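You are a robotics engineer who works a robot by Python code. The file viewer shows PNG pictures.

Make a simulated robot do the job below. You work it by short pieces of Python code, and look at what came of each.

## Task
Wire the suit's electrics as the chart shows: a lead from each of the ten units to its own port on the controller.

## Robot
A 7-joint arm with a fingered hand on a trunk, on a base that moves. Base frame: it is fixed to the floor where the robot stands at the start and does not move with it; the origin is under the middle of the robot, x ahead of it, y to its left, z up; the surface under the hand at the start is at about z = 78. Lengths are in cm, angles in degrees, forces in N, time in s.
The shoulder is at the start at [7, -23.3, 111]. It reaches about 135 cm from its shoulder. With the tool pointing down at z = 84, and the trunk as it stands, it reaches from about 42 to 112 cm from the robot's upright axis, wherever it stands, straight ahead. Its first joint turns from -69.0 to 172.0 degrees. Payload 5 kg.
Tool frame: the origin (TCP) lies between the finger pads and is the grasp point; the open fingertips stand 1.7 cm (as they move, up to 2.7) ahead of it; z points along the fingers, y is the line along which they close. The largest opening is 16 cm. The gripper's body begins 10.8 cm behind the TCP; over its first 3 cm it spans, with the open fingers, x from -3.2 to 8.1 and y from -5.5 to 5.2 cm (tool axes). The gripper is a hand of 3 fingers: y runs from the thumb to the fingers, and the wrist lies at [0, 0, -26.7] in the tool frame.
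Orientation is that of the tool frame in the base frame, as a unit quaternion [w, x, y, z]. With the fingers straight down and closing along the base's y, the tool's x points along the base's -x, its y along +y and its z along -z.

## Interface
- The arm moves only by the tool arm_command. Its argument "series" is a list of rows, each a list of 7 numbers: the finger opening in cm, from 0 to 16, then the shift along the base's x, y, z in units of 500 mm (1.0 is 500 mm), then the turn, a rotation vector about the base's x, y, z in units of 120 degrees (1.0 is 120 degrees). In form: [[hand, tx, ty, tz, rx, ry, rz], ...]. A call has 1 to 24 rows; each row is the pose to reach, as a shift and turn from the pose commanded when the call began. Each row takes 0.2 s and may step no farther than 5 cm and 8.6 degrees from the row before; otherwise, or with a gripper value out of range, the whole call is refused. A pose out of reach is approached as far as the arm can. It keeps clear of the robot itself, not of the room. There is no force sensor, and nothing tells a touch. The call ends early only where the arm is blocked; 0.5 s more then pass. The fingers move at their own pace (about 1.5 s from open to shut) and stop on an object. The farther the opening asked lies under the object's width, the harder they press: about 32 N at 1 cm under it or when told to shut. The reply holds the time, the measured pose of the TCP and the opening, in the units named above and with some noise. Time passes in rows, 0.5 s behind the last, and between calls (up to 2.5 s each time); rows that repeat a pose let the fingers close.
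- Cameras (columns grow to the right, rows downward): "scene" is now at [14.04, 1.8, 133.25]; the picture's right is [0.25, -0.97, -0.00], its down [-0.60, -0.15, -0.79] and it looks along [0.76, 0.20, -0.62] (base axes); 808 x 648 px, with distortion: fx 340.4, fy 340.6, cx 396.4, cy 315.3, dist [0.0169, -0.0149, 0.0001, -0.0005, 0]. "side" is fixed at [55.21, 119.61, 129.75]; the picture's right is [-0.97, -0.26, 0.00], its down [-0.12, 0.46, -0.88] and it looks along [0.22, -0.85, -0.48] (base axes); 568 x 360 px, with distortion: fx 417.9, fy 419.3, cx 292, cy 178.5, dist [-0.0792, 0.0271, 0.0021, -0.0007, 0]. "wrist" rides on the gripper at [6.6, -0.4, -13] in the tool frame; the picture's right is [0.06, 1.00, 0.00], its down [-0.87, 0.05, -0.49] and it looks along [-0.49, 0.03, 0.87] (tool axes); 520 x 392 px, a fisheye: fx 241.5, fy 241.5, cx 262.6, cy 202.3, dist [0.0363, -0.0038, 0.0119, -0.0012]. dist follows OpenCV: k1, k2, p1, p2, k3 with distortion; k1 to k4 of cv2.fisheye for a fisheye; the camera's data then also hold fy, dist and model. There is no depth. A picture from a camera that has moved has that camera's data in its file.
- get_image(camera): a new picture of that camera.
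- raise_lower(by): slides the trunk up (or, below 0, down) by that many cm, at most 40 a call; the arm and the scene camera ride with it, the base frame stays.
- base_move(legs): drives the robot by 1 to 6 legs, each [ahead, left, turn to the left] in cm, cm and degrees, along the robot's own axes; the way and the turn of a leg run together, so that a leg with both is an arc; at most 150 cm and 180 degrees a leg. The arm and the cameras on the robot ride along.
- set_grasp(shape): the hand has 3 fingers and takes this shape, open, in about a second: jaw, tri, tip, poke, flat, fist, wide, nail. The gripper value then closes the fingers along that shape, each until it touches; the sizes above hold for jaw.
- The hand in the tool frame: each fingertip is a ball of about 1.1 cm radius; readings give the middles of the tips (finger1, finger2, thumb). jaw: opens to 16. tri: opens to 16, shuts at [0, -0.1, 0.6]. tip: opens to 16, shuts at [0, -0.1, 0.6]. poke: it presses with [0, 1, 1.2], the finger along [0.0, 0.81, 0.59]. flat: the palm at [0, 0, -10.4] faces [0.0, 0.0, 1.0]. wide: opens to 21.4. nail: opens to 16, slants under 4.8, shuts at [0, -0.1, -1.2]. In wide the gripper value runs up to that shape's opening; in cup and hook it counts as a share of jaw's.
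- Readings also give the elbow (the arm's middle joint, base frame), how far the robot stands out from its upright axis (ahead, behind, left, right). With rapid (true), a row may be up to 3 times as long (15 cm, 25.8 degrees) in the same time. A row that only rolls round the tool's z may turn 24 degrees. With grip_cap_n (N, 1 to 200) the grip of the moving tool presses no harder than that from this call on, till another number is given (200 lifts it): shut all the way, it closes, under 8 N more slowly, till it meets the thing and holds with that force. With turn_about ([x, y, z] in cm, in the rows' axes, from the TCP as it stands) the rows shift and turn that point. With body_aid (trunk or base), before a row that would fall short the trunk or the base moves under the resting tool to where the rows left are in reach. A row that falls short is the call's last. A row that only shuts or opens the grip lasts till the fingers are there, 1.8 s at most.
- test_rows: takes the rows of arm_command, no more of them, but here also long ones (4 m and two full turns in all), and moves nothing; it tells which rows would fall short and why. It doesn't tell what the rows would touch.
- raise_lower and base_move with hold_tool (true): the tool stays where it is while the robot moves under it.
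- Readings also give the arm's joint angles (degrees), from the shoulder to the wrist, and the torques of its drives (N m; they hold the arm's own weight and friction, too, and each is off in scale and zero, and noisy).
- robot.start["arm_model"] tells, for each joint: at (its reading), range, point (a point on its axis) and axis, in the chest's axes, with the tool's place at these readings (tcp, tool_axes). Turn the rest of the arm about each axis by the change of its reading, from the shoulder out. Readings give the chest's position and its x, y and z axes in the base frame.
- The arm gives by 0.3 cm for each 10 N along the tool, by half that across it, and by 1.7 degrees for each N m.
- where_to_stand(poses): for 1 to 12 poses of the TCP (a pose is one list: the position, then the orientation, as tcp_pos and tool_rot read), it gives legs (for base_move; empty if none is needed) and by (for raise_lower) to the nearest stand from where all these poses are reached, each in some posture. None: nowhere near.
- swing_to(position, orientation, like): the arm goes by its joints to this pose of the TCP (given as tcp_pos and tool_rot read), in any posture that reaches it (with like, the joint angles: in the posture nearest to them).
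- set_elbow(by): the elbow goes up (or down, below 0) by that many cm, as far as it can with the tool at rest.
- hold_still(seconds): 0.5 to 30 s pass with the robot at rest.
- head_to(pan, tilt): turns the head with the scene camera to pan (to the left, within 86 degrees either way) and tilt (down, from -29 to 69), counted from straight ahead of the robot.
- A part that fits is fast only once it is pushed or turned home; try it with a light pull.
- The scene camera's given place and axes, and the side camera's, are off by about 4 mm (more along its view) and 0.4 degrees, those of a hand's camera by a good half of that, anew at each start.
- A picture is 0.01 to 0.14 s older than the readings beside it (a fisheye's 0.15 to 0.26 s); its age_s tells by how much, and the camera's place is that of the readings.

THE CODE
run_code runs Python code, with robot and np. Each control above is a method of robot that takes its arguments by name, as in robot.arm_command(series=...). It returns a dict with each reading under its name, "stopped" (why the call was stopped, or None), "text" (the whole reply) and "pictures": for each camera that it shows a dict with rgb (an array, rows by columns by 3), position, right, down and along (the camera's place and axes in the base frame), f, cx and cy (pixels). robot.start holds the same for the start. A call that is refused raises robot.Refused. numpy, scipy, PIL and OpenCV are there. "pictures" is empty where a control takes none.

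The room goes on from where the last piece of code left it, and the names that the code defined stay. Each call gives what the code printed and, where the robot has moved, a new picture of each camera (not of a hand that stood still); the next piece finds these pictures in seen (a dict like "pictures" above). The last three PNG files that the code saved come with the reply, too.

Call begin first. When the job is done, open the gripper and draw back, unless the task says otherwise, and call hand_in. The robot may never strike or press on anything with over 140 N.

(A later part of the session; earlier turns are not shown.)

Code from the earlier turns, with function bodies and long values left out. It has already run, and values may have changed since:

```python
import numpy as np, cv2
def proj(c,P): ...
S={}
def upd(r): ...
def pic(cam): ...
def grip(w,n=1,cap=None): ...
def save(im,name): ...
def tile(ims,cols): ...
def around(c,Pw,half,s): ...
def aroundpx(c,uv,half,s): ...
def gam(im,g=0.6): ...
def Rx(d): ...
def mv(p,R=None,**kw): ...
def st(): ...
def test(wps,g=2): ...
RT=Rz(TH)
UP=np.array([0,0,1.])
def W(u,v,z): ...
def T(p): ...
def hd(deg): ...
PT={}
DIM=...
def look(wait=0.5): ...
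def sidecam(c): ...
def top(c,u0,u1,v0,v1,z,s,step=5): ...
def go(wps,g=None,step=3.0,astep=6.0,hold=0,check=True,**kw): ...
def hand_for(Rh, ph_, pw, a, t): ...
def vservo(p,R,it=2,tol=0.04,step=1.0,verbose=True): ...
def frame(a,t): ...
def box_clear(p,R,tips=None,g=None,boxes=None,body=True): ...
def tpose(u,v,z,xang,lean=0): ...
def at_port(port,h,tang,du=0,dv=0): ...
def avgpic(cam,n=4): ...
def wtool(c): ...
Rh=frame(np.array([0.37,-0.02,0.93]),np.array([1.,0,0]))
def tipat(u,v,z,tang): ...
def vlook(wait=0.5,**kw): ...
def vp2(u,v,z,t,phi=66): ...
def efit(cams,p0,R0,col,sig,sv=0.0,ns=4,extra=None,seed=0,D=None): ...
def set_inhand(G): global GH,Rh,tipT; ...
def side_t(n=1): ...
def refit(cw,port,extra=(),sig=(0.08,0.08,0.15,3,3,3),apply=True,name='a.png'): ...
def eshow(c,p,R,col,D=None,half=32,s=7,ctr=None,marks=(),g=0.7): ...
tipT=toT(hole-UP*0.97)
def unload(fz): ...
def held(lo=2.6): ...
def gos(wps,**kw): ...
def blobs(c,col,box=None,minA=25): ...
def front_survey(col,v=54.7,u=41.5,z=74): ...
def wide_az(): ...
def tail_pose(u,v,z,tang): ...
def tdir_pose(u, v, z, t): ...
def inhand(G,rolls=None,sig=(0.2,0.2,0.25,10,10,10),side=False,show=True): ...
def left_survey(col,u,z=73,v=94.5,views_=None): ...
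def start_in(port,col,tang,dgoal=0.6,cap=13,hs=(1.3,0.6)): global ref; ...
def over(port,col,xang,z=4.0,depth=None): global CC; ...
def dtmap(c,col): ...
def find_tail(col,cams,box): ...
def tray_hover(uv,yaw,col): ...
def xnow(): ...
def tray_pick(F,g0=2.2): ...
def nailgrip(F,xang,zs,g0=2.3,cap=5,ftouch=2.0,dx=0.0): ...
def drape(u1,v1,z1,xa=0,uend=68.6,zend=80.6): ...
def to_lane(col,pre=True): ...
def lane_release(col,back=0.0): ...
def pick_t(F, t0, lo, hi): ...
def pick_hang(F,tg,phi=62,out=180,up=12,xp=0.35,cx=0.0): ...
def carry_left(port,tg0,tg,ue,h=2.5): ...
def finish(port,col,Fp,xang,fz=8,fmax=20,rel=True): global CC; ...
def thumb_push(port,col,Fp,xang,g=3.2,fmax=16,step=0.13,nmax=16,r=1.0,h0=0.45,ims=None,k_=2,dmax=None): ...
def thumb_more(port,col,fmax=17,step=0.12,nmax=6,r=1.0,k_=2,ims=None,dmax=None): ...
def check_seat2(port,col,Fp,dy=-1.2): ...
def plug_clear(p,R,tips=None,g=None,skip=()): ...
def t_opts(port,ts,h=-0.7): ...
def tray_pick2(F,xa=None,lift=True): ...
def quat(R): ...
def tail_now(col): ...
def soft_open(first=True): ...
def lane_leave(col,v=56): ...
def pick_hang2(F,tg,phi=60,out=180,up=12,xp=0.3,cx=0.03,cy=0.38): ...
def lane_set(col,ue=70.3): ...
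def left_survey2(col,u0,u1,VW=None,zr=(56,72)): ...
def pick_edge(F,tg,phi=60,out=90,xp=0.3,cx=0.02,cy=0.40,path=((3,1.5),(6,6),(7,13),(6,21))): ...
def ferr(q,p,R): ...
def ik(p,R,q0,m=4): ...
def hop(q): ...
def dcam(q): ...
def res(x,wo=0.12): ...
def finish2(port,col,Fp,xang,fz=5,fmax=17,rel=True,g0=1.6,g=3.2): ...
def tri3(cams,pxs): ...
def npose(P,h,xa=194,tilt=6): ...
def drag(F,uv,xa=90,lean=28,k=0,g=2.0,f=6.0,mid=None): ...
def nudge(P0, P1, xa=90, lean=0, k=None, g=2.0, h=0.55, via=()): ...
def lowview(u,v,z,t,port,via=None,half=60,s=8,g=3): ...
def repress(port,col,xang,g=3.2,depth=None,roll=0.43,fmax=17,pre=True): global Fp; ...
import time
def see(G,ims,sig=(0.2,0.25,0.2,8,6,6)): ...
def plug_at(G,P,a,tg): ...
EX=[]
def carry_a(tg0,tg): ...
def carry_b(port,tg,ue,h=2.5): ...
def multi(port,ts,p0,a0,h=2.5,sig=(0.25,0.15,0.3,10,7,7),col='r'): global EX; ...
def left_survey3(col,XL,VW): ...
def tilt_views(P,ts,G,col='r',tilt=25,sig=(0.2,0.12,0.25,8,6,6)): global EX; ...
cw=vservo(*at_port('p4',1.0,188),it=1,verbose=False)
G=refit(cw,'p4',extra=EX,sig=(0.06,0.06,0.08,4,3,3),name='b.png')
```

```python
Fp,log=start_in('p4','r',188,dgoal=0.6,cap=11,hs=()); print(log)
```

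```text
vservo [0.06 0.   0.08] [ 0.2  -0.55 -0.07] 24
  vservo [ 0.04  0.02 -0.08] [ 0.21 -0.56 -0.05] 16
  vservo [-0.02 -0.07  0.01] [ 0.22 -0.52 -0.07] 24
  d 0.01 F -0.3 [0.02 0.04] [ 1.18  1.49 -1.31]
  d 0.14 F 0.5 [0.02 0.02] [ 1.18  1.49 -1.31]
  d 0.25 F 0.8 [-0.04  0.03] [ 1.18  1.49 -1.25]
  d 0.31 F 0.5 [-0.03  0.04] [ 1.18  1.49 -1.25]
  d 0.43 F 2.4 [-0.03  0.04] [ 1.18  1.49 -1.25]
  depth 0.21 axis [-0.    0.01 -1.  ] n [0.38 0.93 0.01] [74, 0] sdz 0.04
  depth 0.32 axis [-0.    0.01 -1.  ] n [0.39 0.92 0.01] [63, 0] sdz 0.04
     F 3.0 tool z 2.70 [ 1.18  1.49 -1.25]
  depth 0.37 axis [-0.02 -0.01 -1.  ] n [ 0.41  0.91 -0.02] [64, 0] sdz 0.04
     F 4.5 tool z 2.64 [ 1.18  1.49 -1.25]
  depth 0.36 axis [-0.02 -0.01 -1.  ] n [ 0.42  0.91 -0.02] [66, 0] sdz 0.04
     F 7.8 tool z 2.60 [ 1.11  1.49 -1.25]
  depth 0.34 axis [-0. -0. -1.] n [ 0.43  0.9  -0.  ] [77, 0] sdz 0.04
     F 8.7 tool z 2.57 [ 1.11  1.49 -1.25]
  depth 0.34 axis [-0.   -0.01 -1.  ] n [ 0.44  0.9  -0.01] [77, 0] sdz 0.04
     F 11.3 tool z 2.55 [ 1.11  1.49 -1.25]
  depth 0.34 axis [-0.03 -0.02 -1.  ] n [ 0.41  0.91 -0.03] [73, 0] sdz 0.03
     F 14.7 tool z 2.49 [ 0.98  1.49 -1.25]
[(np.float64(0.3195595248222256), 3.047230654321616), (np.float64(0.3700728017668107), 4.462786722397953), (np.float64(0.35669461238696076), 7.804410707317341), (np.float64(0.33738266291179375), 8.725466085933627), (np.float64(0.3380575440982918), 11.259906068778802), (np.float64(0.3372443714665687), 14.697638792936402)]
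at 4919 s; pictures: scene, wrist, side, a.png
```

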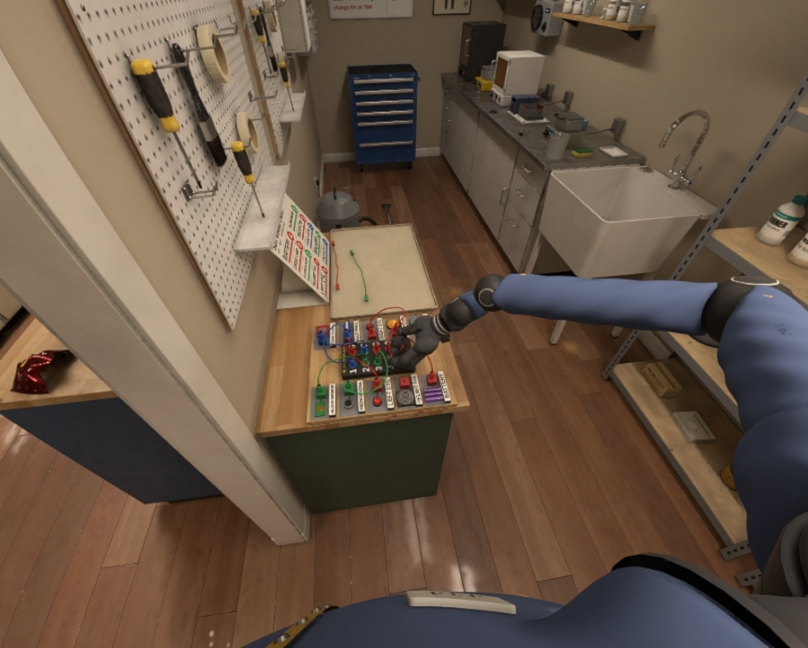

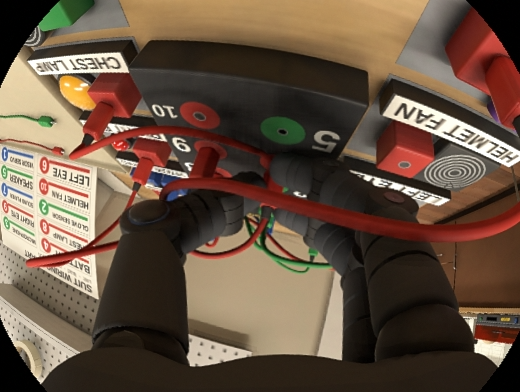

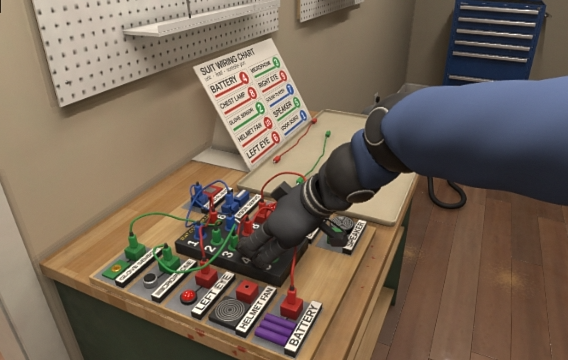

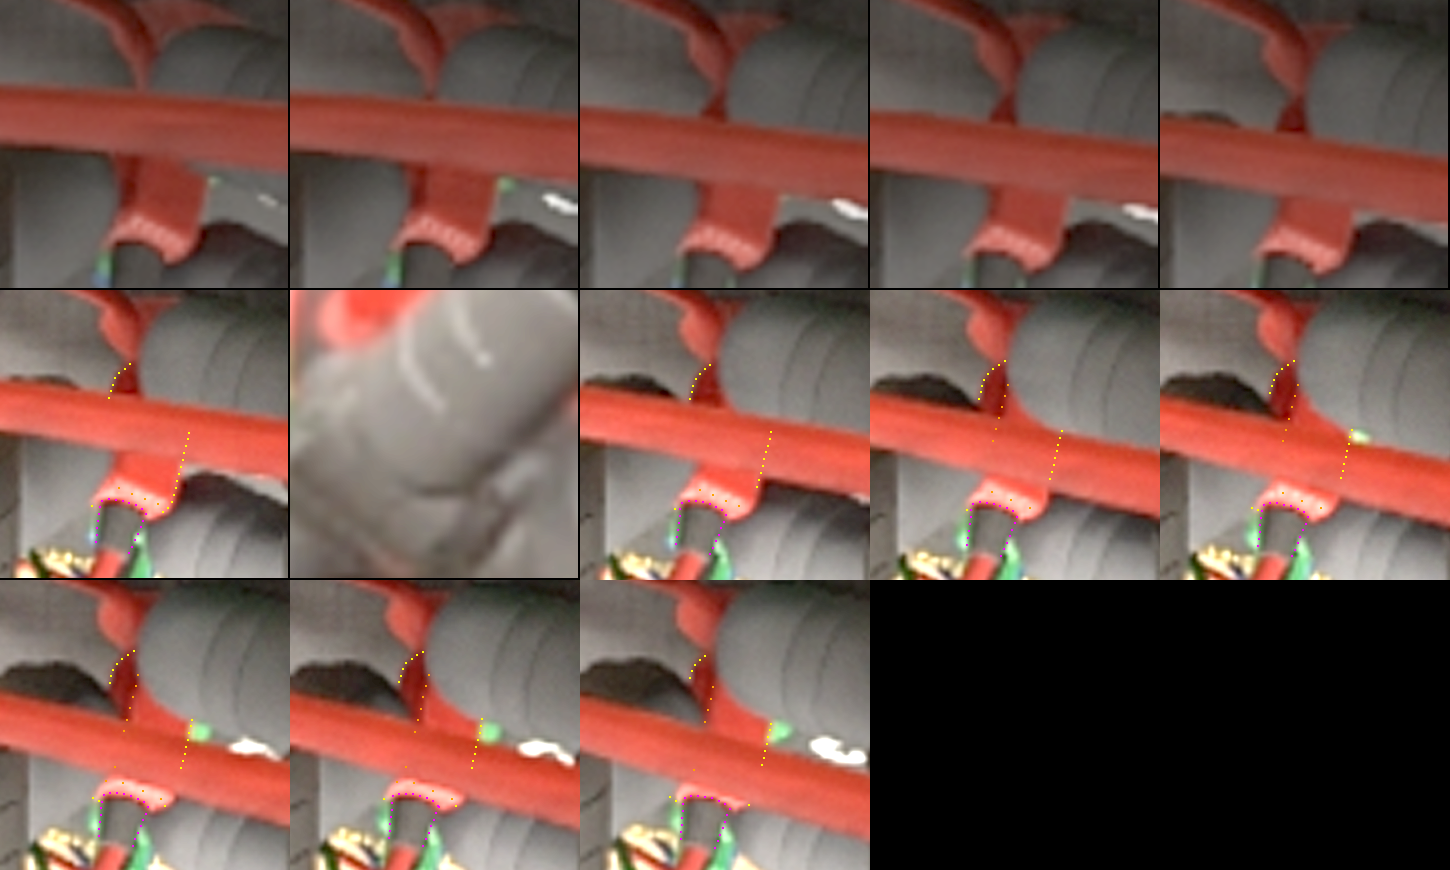

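```python
unload(14); ims=[]; grip(0,1,cap=8)
for k in range(6):
    cw=vlook(); ims.append(gam(around(cw,W(*PT['p4'])+UP*1,40,4.5),0.6)); print(T(S['vp']+S['vR']@tipT)-PT['p4'],S['tips'][:,1])
    mv(S['cp']+UP*0.3)
grip(0,1,cap=5.5)
save(tile(ims,3),'a.png')
```

```text
[-0.02 -0.06 -0.15] [ 1.12  1.49 -1.22]
[-0.02 -0.04 -0.13] [ 1.12  1.49 -1.22]
[-0.03 -0.07  0.19] [ 1.12  1.63 -1.22]
[ 0.1  -0.13  0.47] [ 0.91  1.63 -1.15]
[ 0.07 -0.21  0.76] [ 0.86  1.63 -1.15]
[ 0.1  -0.23  1.01] [ 0.86  1.63 -1.15]
at 4928 s; pictures: scene, wrist, side, a.png
```

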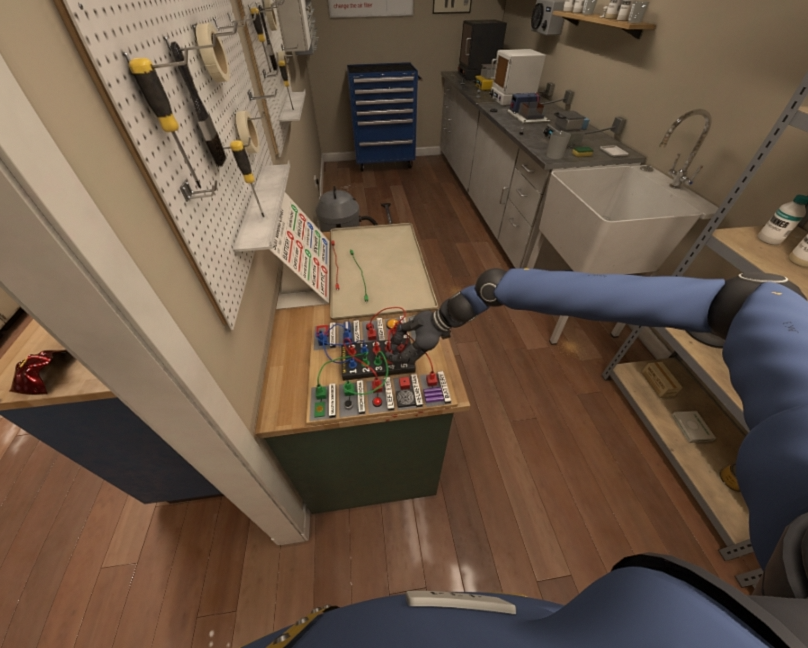

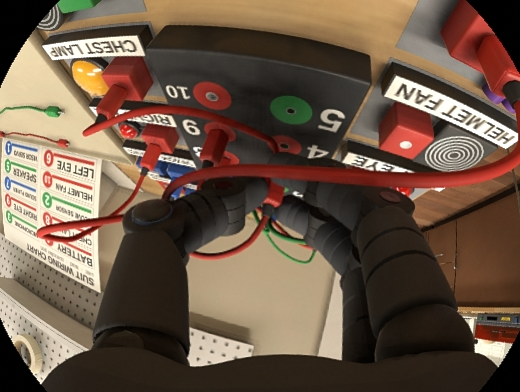

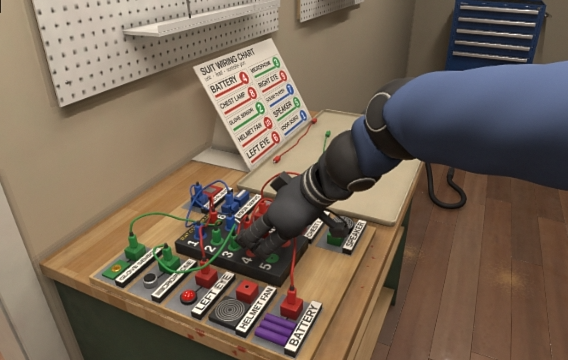

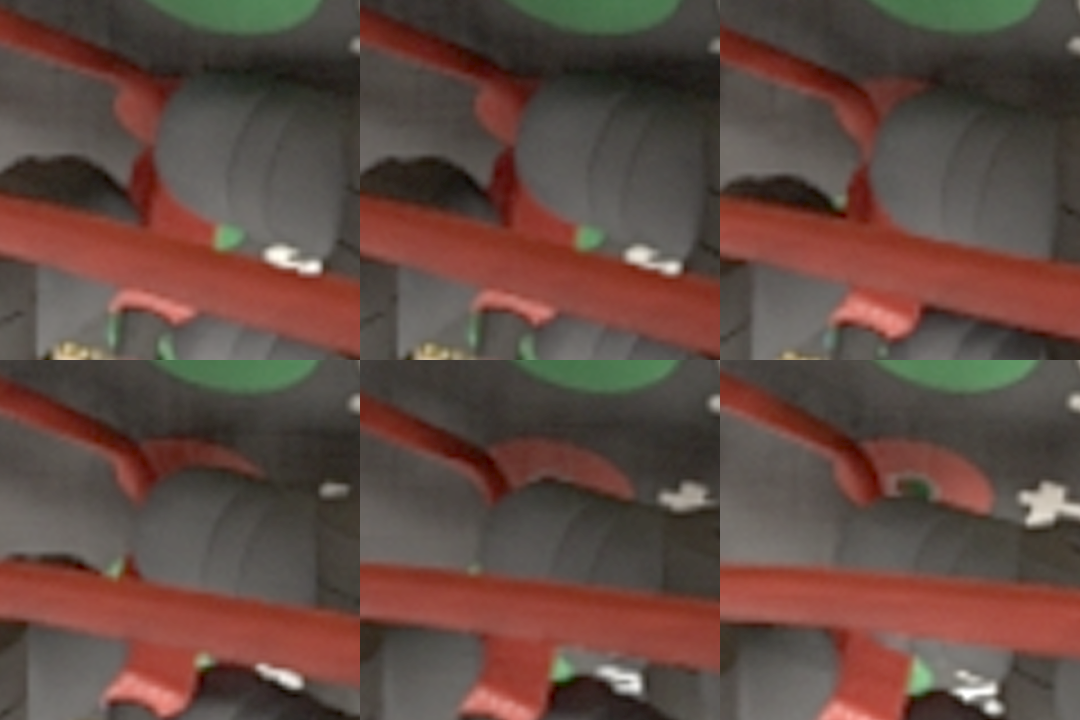

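```python
gos([(S['cp']+UP*3.5,S['cR']),tipat(57,77.5,89,190)],step=1.0,astep=4)
a=np.array([0.62,0.33,0.72]); a/=np.linalg.norm(a); G=dict(GH); G['p']=np.array([-0.1,0.55,1.3]); G['R']=frame(a,GH['R'][:,2])
G=tilt_views((51,78,87.5),(185,212),G,sig=(0.25,0.15,0.3,12,9,9))
cs_=pic('scene')
save(tile([gam(around(sidecam(avgpic('side',2)[0]),W(65,74,84),45,7),0.7),gam(around(cs_,W(65,74,84),31.5,10),0.7)],2),'c.png')
```

```text
[ 0.95  1.63 -1.18] [ 0.26 -0.28 -0.1 ]
[ 0.95  1.63 -1.13] [ 0.21 -0.08 -0.06]
[-0.3   0.4   1.32] [0.65 0.2  0.73] [ 0.66  0.32 -0.68] [66, 67, 32, 42] 180.8 [1.14 0.85 2.95]
[-0.3   0.4   1.32] [0.65 0.2  0.73] [ 0.66  0.32 -0.68] [65, 67, 32, 42] 180.0 [1.14 0.85 2.95]
[-0.3   0.4   1.33] [0.65 0.2  0.73] [ 0.66  0.32 -0.68] [64, 65, 32, 43] 177.8 [1.14 0.85 2.95]
[-0.3   0.4   1.32] [0.65 0.2  0.73] [ 0.67  0.3  -0.68] [65, 69, 32, 41] 177.0 [1.14 0.85 2.95]
at 4937 s; pictures: scene, wrist, side, a.png, c.png
```

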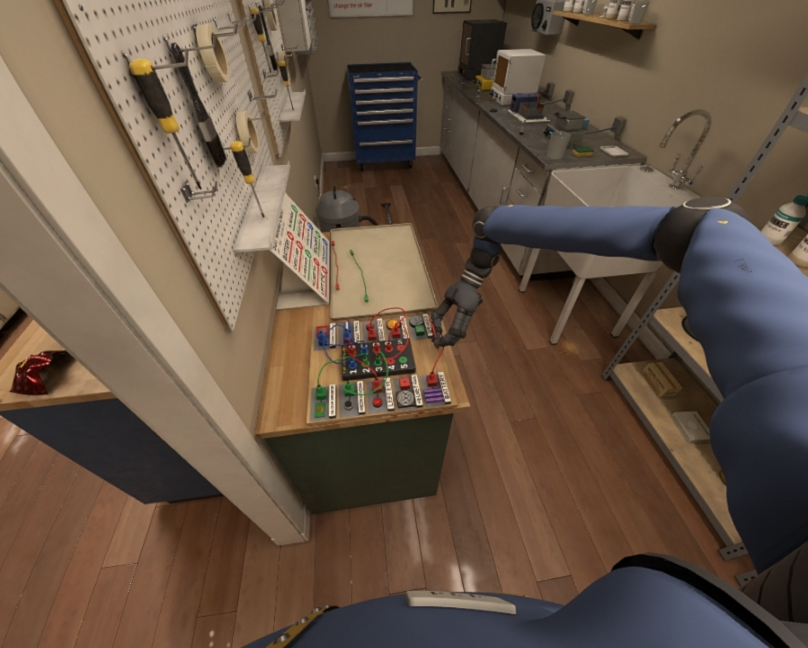

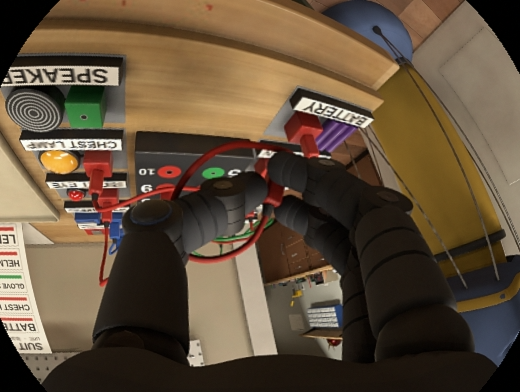

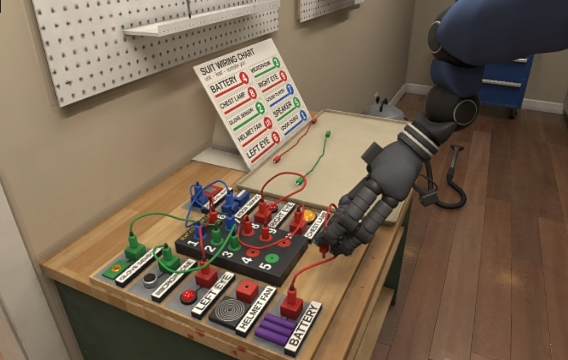

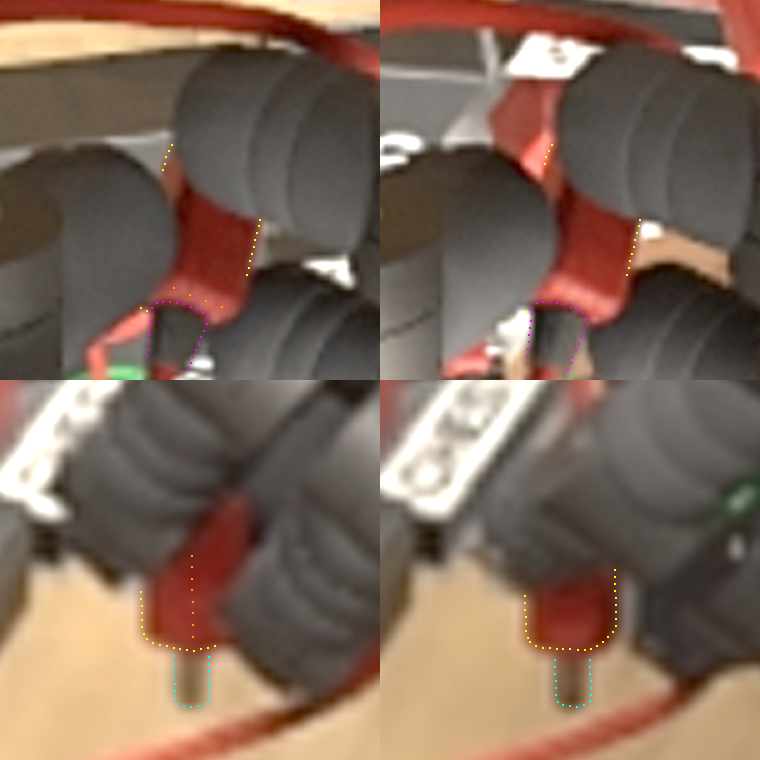

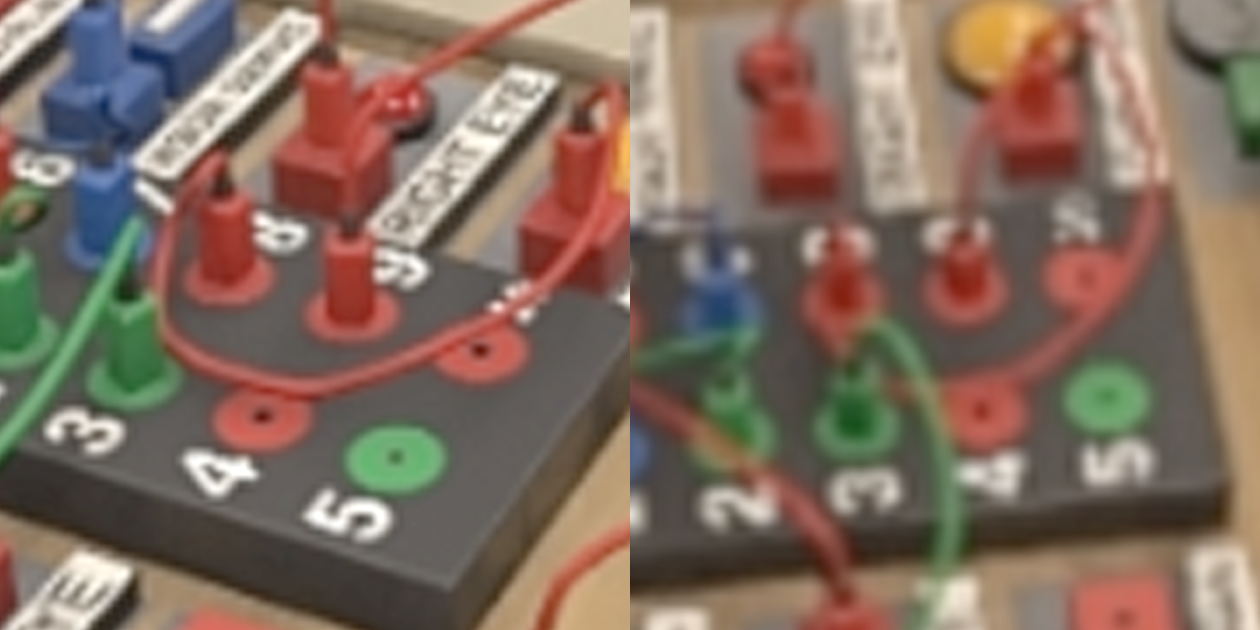

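```python
set_inhand(G); print(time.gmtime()[3:5])
WP=[tipat(56,77,92,185),tipat(61,84,97,168),tipat(58,94,95,145),tipat(57,98.5,84,135),tipat(57,98,72,130),tipat(57,95.8,63,130),tipat(57,95.3,60,130)]
print(test(WP),[min(box_clear(*w,g=3,boxes=('table','panel','board')).values()) for w in WP])
for wp in WP:
    go([wp],step=1.3,astep=3); assert held(1.6)
cw=look(0.6); st()
```

```text
tipT [1.14 0.85 2.95] axis [0.65 0.2  0.73] t [ 0.76 -0.17 -0.63]
(10, 50)
every row is in reach
fingertips at the last pose, as now bent (base frame): [[71.7, 86.5, 61.6], [73.5, 84.7, 63.2], [70.4, 84.9, 63.0]] [12.6, 17.6, 16.27, 8.35, 3.63, 4.38, 3.88]
t 4953.0 p [71.27 85.64 63.11] err [-0.08  0.1   0.04] [ 0.27 -0.12  0.21] q [ 30.7  49.4 -97.6 108.4  24.8 -45.5 -46.9] g 0.37
at 4953 s; pictures: scene, wrist, side
```

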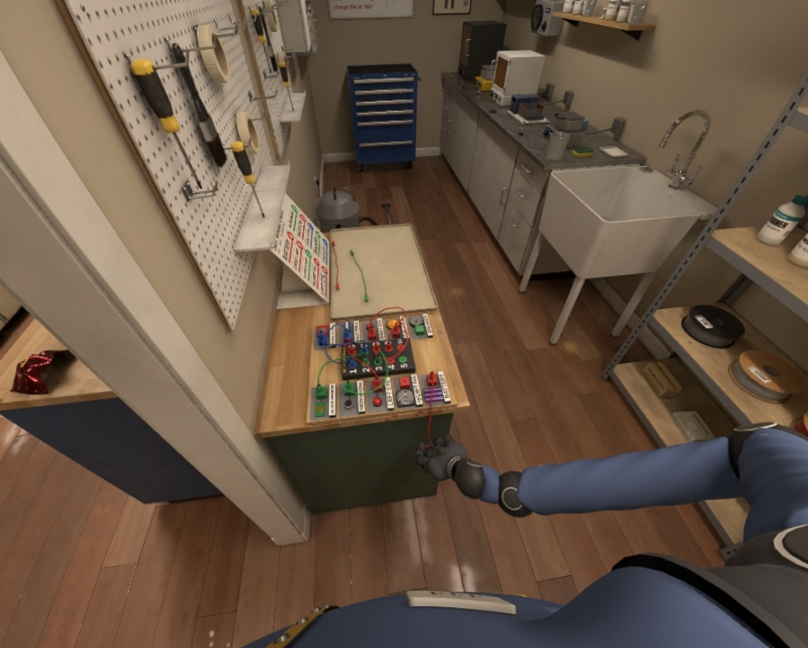

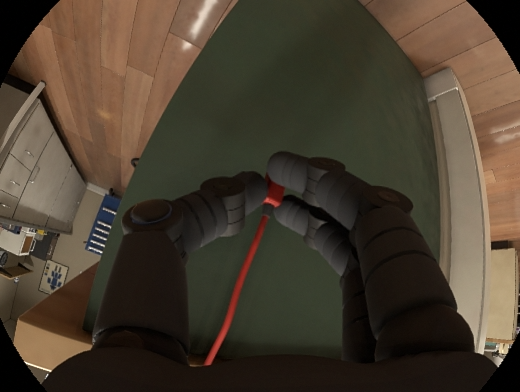

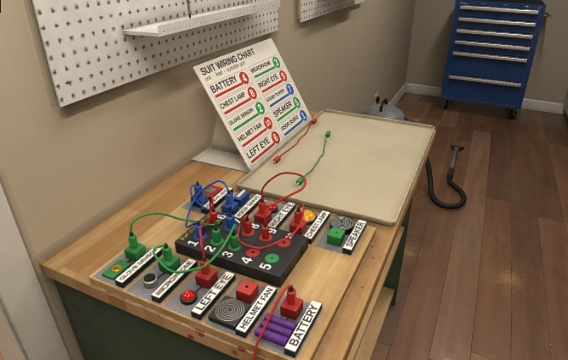

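```python
grip(1.2,1); grip(3,2)
gos([(S['cp']+hd(110)*6+UP*2,S['cR']),tpose(50,103,92,140),tpose(58,84,100,160),tpose(63,79,92,160)],step=2.2,astep=4,g=3)
grip(0.3,2,cap=30); cw=vlook(); S['off']=S['cp']-S['vp']; st()
R=tpose(0,0,0,160)[1]; tp=S['tips'].copy()
TH=lambda u,v,h:(W(u,v,82.49+1.08+h)-R@tp[2],R)
for q in ((65,77.5),(64.3,75.8),(63.6,74.0)): print(plug_clear(*TH(*q,0.2),tips=tp),box_clear(*TH(*q,0.2),tips=tp,boxes=('ctl',)))
save(top(cw,56,74,66,84,83,45),'a.png')
```

```text
t 4966.9 p [75.35 67.59 91.86] err [ 0.18  0.07 -0.14] [ 0.06  0.22 -0.16] q [  93.6   26.6 -114.7  100.5  -67.    -1.3    2.9] g 0.0
{'p3': 1.01, 'p9': 2.53, 'leye': 3.31} {'ctl': 0.12}
{'p3': 1.02, 'p9': 1.55, 'p8': 3.6} {'ctl': 0.12}
{'p9': 0.65, 'p3': 1.39, 'p8': 2.84} {'ctl': 0.12}
at 4967 s; pictures: scene, wrist, side, a.png
```

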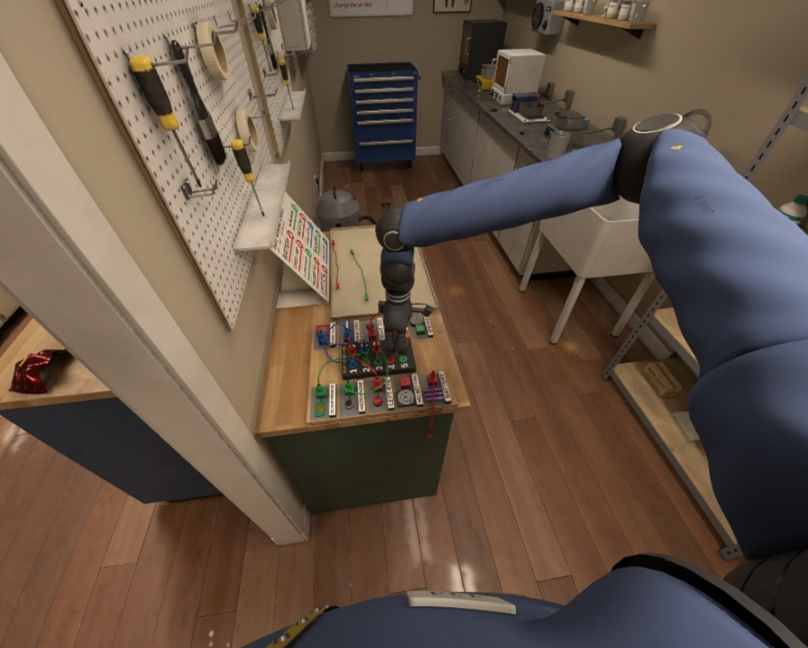

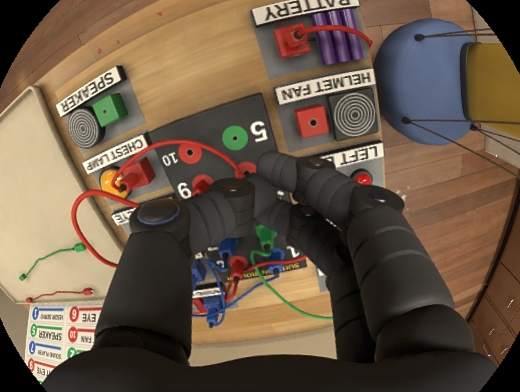

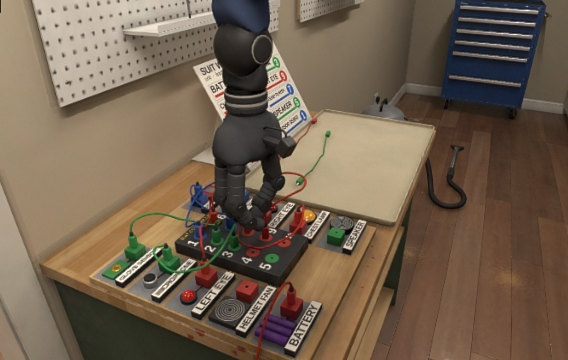

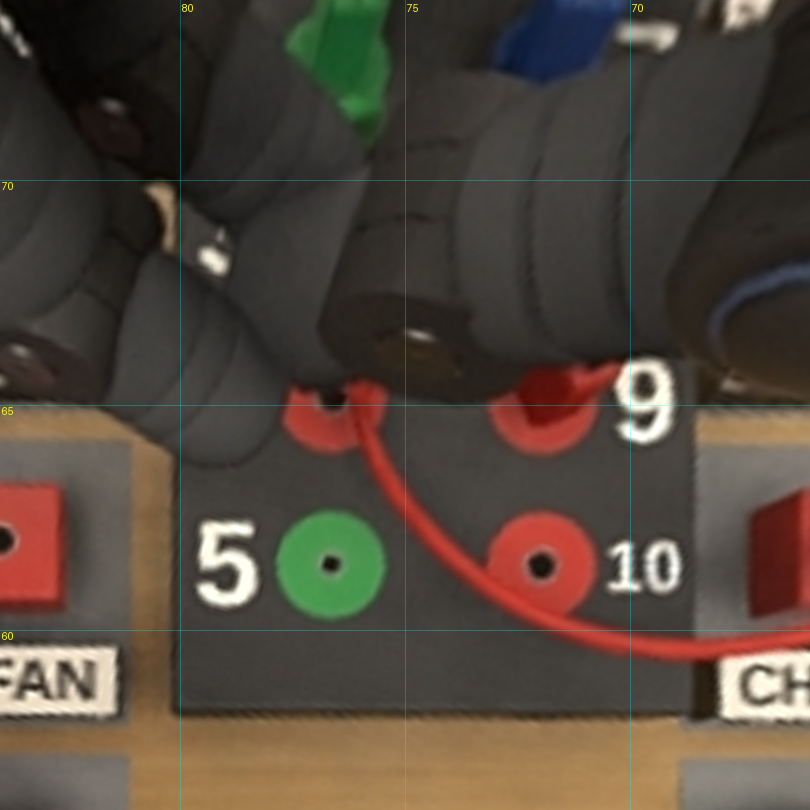

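```python
def pushcord(path,xa=160,h=0.25):
    R=tpose(0,0,0,xa)[1]; tp=S['tips'].copy(); TH=lambda u,v,h:(W(u,v,82.49+1.08+h)-R@tp[2],R)
    p,_=TH(*path[0],3.0); mv(p+S['off'],R,step=1.2,astep=4); vservo(*TH(*path[0],1.2),it=1,verbose=False); cw=vservo(*TH(*path[0],h),it=1,verbose=False); off=S['cp']-TH(*path[0],h)[0]
    ims=[gam(aroundpx(cw,(260,170),80,2.5),0.7)]
    for q in path[1:]:
        mv(TH(*q,h)[0]+off,R,step=0.5); cw=look(0.6); ims.append(gam(aroundpx(cw,(260,170),80,2.5),0.7))
    upd(robot.hold_still(seconds=1.5))
    mv(TH(*path[-2],h+0.2)[0]+off,R,step=0.5); mv(TH(*path[-2],5)[0]+off,R,step=1.0); save(tile(ims,3),'b.png')
pushcord([(65,77.7),(64.3,75.8),(63.6,74.0)])
mv(*tpose(66,79,94,170),step=1.5,g=9); cw=vlook()
save(tile([top(cw,56,74,66,84,83,35),gam(around(sidecam(avgpic('side',2)[0]),W(65,74,84),45,7),0.7)],2),'a.png')
```

```text
at 4986 s; pictures: scene, wrist, side, b.png, a.png
```

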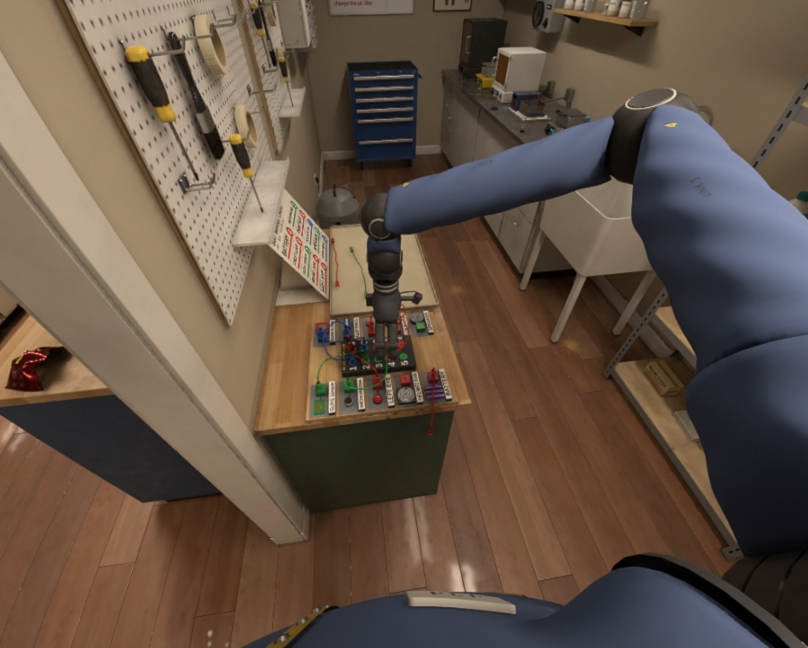

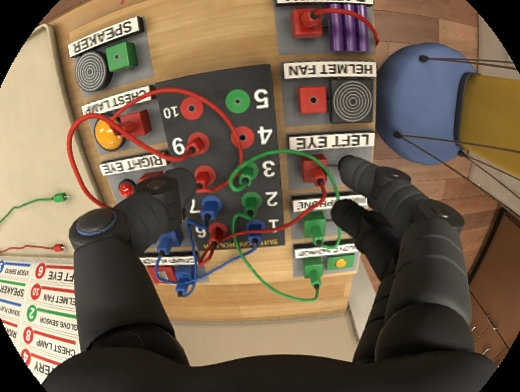

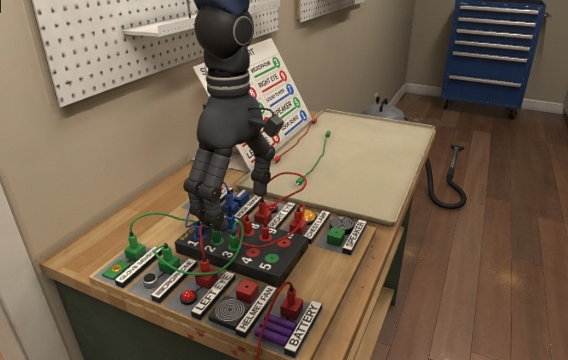

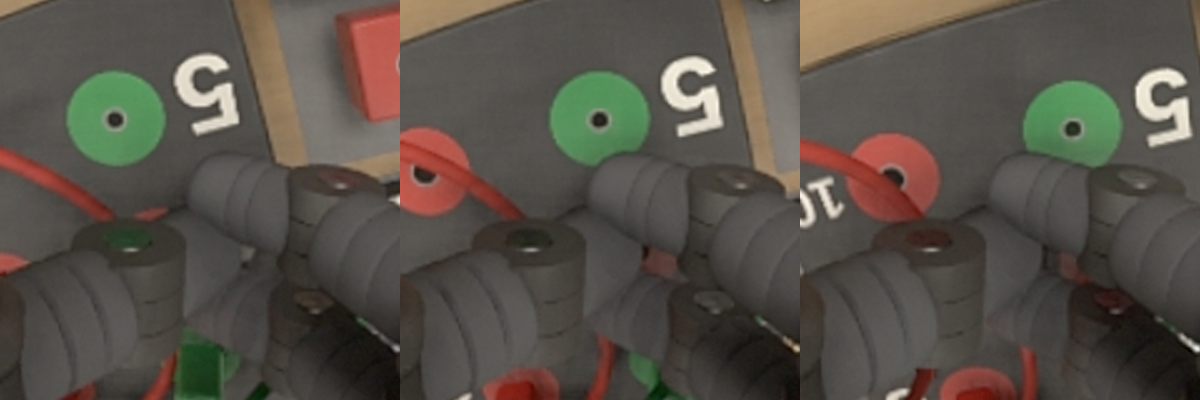

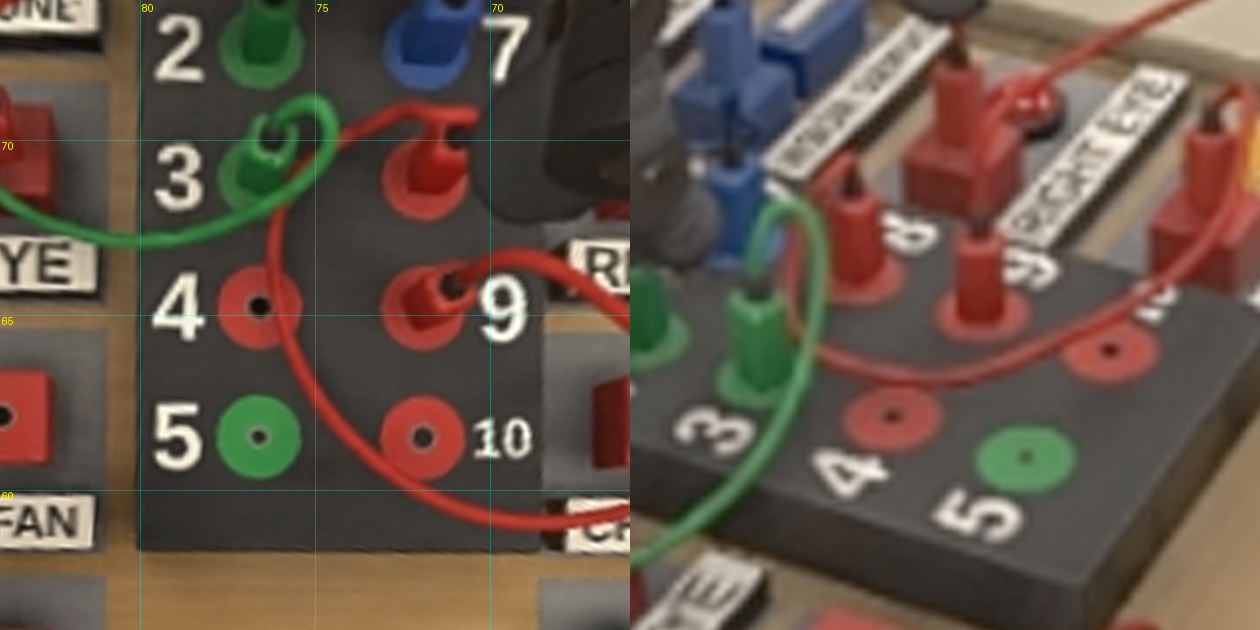

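```python
import cv2
def redmap(c):
    im=c['rgb'].astype(np.float32); return cv2.GaussianBlur((im[...,0]-0.5*(im[...,1]+im[...,2]))/(im.sum(2)+30),(0,0),0.6)
def samp(m,px): 
    from scipy.ndimage import map_coordinates
    return map_coordinates(m,[px[:,1],px[:,0]],order=1,mode='constant')
CV=[cw]
for wp in [tpose(60,72,96,200),vp2(57,72,90,180,55)]:
    mv(*wp,step=1.5,astep=4,g=9); CV.append(vlook())
CV.append(sidecam(avgpic('side',2)[0])); RM=[redmap(c) for c in CV]
for ax,val in (('v',68),('v',69.5),('v',71),('v',72.5),('v',74),('u',63.5),('u',65.3),('u',67)):
    A,Z=np.meshgrid(np.arange(57,64,0.1) if ax=='v' else np.arange(73.5,78,0.1),np.arange(82.9,88,0.1))
    Q=np.stack([A.ravel(),np.full(A.size,val),Z.ravel()] if ax=='v' else [np.full(A.size,val),A.ravel(),Z.ravel()],1); P=Q@RT.T
    sc=np.array([samp(m,proj(c,P)) for m,c in zip(RM,CV)]); s=np.minimum(sc,0.3).sum(0); i=s.argmax(); print(Q[i],sc[:,i])
```

```text
[62.  68.  87.4] [0.39 0.36 0.33 0.18]
[59.3 69.5 86.1] [0.35 0.38 0.32 0.37]
[61.2 71.  82.9] [0.37 0.45 0.4  0.31]
[60.3 72.5 82.9] [0.4  0.45 0.33 0.34]
[61.1 74.  84.7] [0.36 0.35 0.33 0.35]
[63.5 75.7 83.5] [0.35 0.37 0.42 0.29]
[65.3 75.5 82.9] [0.32 0.37 0.35 0.34]
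[67.  76.2 83.4] [0.35 0.34 0.32 0.26]
at 4992 s; pictures: scene, wrist, side
```

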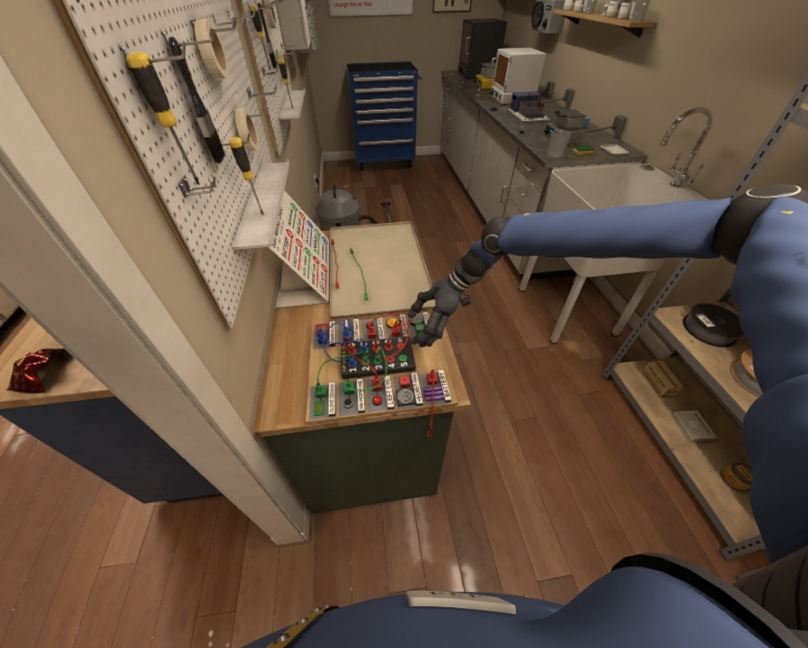

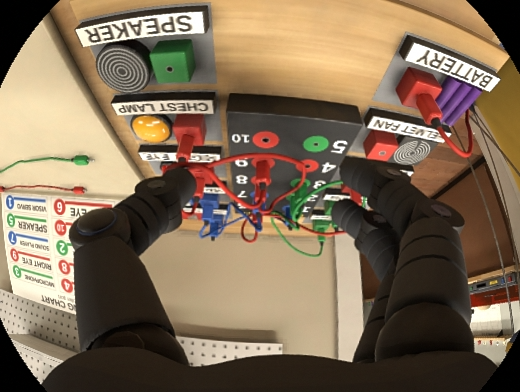

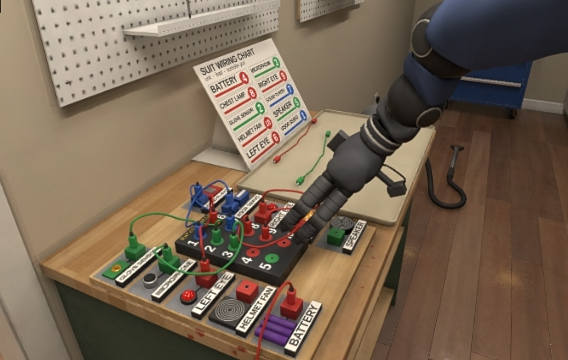

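```python
p,R=tpose(59.3,71.3,84.6,258); print(plug_clear(p,R,g=2.0),box_clear(p,R,g=2.0,boxes=('ctl','right','left')))
gos([tpose(55,72,96,215),tpose(57.5,71.3,92,258)],step=1.5,astep=5,g=2.0); cw=vlook(); S['off']=S['cp']-S['vp']
mv(p+UP*3.5+S['off'],R,step=1.0); cw=vservo(p+UP*2.5,R,it=1,verbose=False); ims=[gam(aroundpx(cw,(270,190),70,3),0.7)]
cw=vservo(p,R,it=1,verbose=False); ims.append(gam(aroundpx(cw,(270,190),70,3),0.7))
grip(0,2,cap=1.5); cw=look(); ims.append(gam(aroundpx(cw,(270,190),70,3),0.7)); print(S['tips'])
save(tile(ims,3),'a.png')
```

```text
{'p9': 1.39, 'p8': 4.44, 'chest': 4.69} {'ctl': 0.45, 'right': 2.76, 'left': 7.46}
[[ 1.49  0.36  0.7 ]
 [-1.47  0.35  0.78]
 [-0.1  -0.92  0.45]]
at 5005 s; pictures: scene, wrist, side, a.png
```

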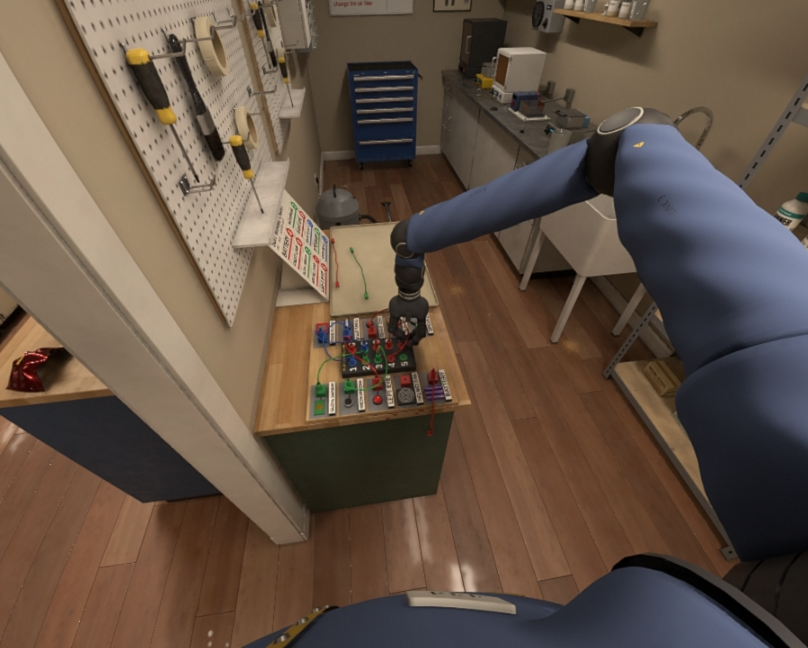

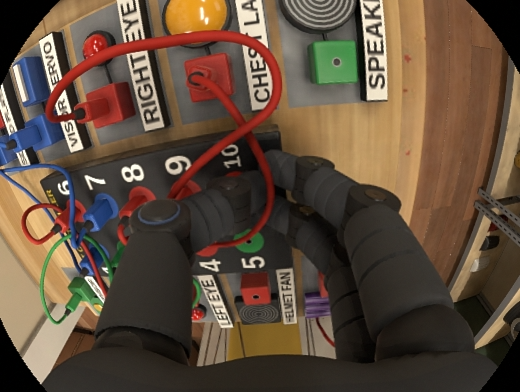

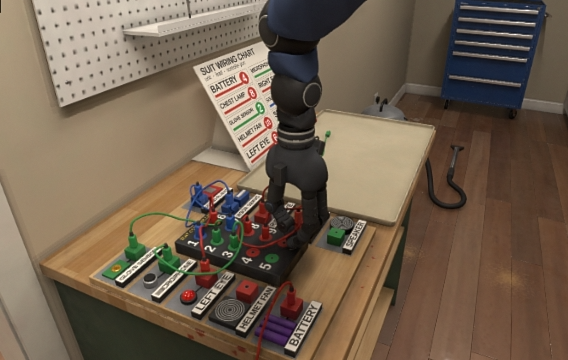

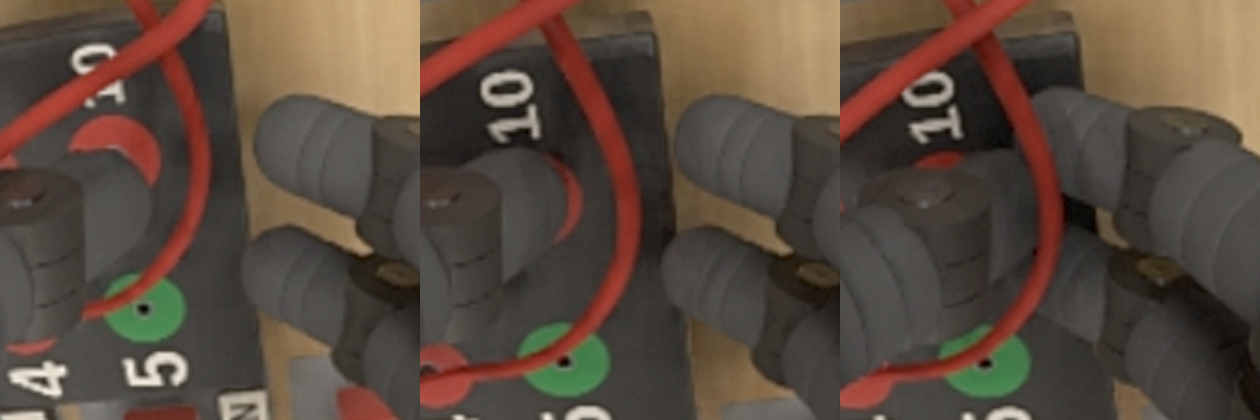

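```python
ims=[]
for q in [(59.7,71.7,87.5),(60.6,72.2,90),(61.8,72.2,92)]:
    mv(*tpose(*q,258),step=0.8); upd(robot.hold_still(seconds=0.5)); ims.append(gam(around(sidecam(pic('side')),W(64,72,88),55,4.5),0.7))
save(tile(ims,3),'a.png')
```

```text
at 5012 s; pictures: scene, wrist, side, a.png
```

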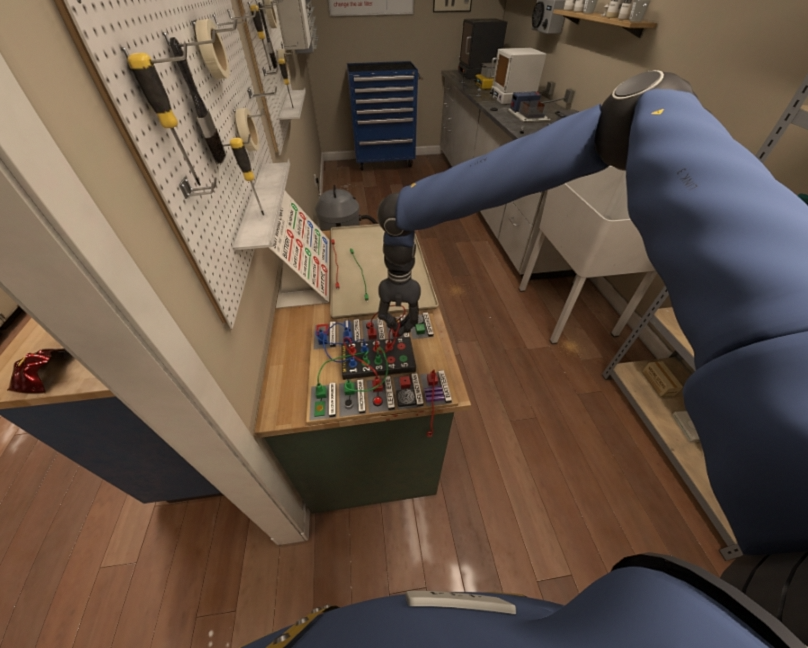

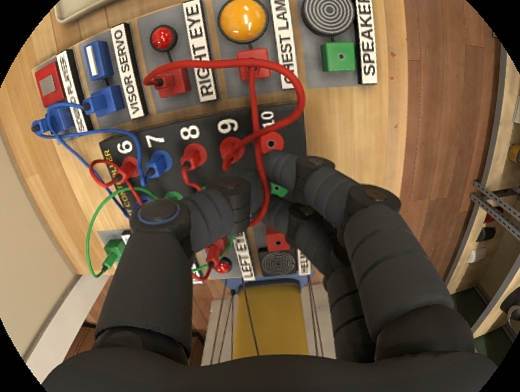

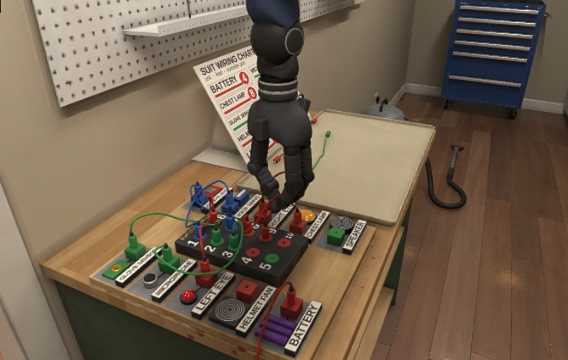

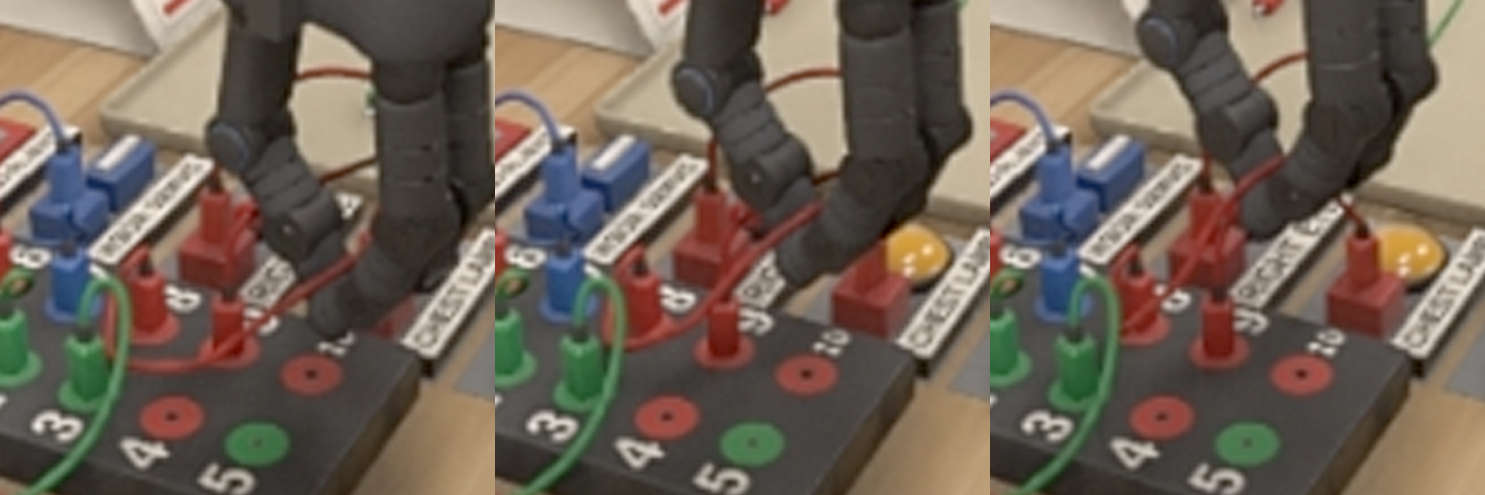

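```python
ims=[]
for q in [(60.5,68.5,92),(59.3,66,91.5),(58.6,64,90.5)]:
    mv(*tpose(*q,258),step=0.8); upd(robot.hold_still(seconds=0.5)); ims.append(gam(around(sidecam(pic('side')),W(64,70,88),55,4.5),0.7))
save(tile(ims,3),'a.png')
```

```text
at 5018 s; pictures: scene, wrist, side, a.png
```

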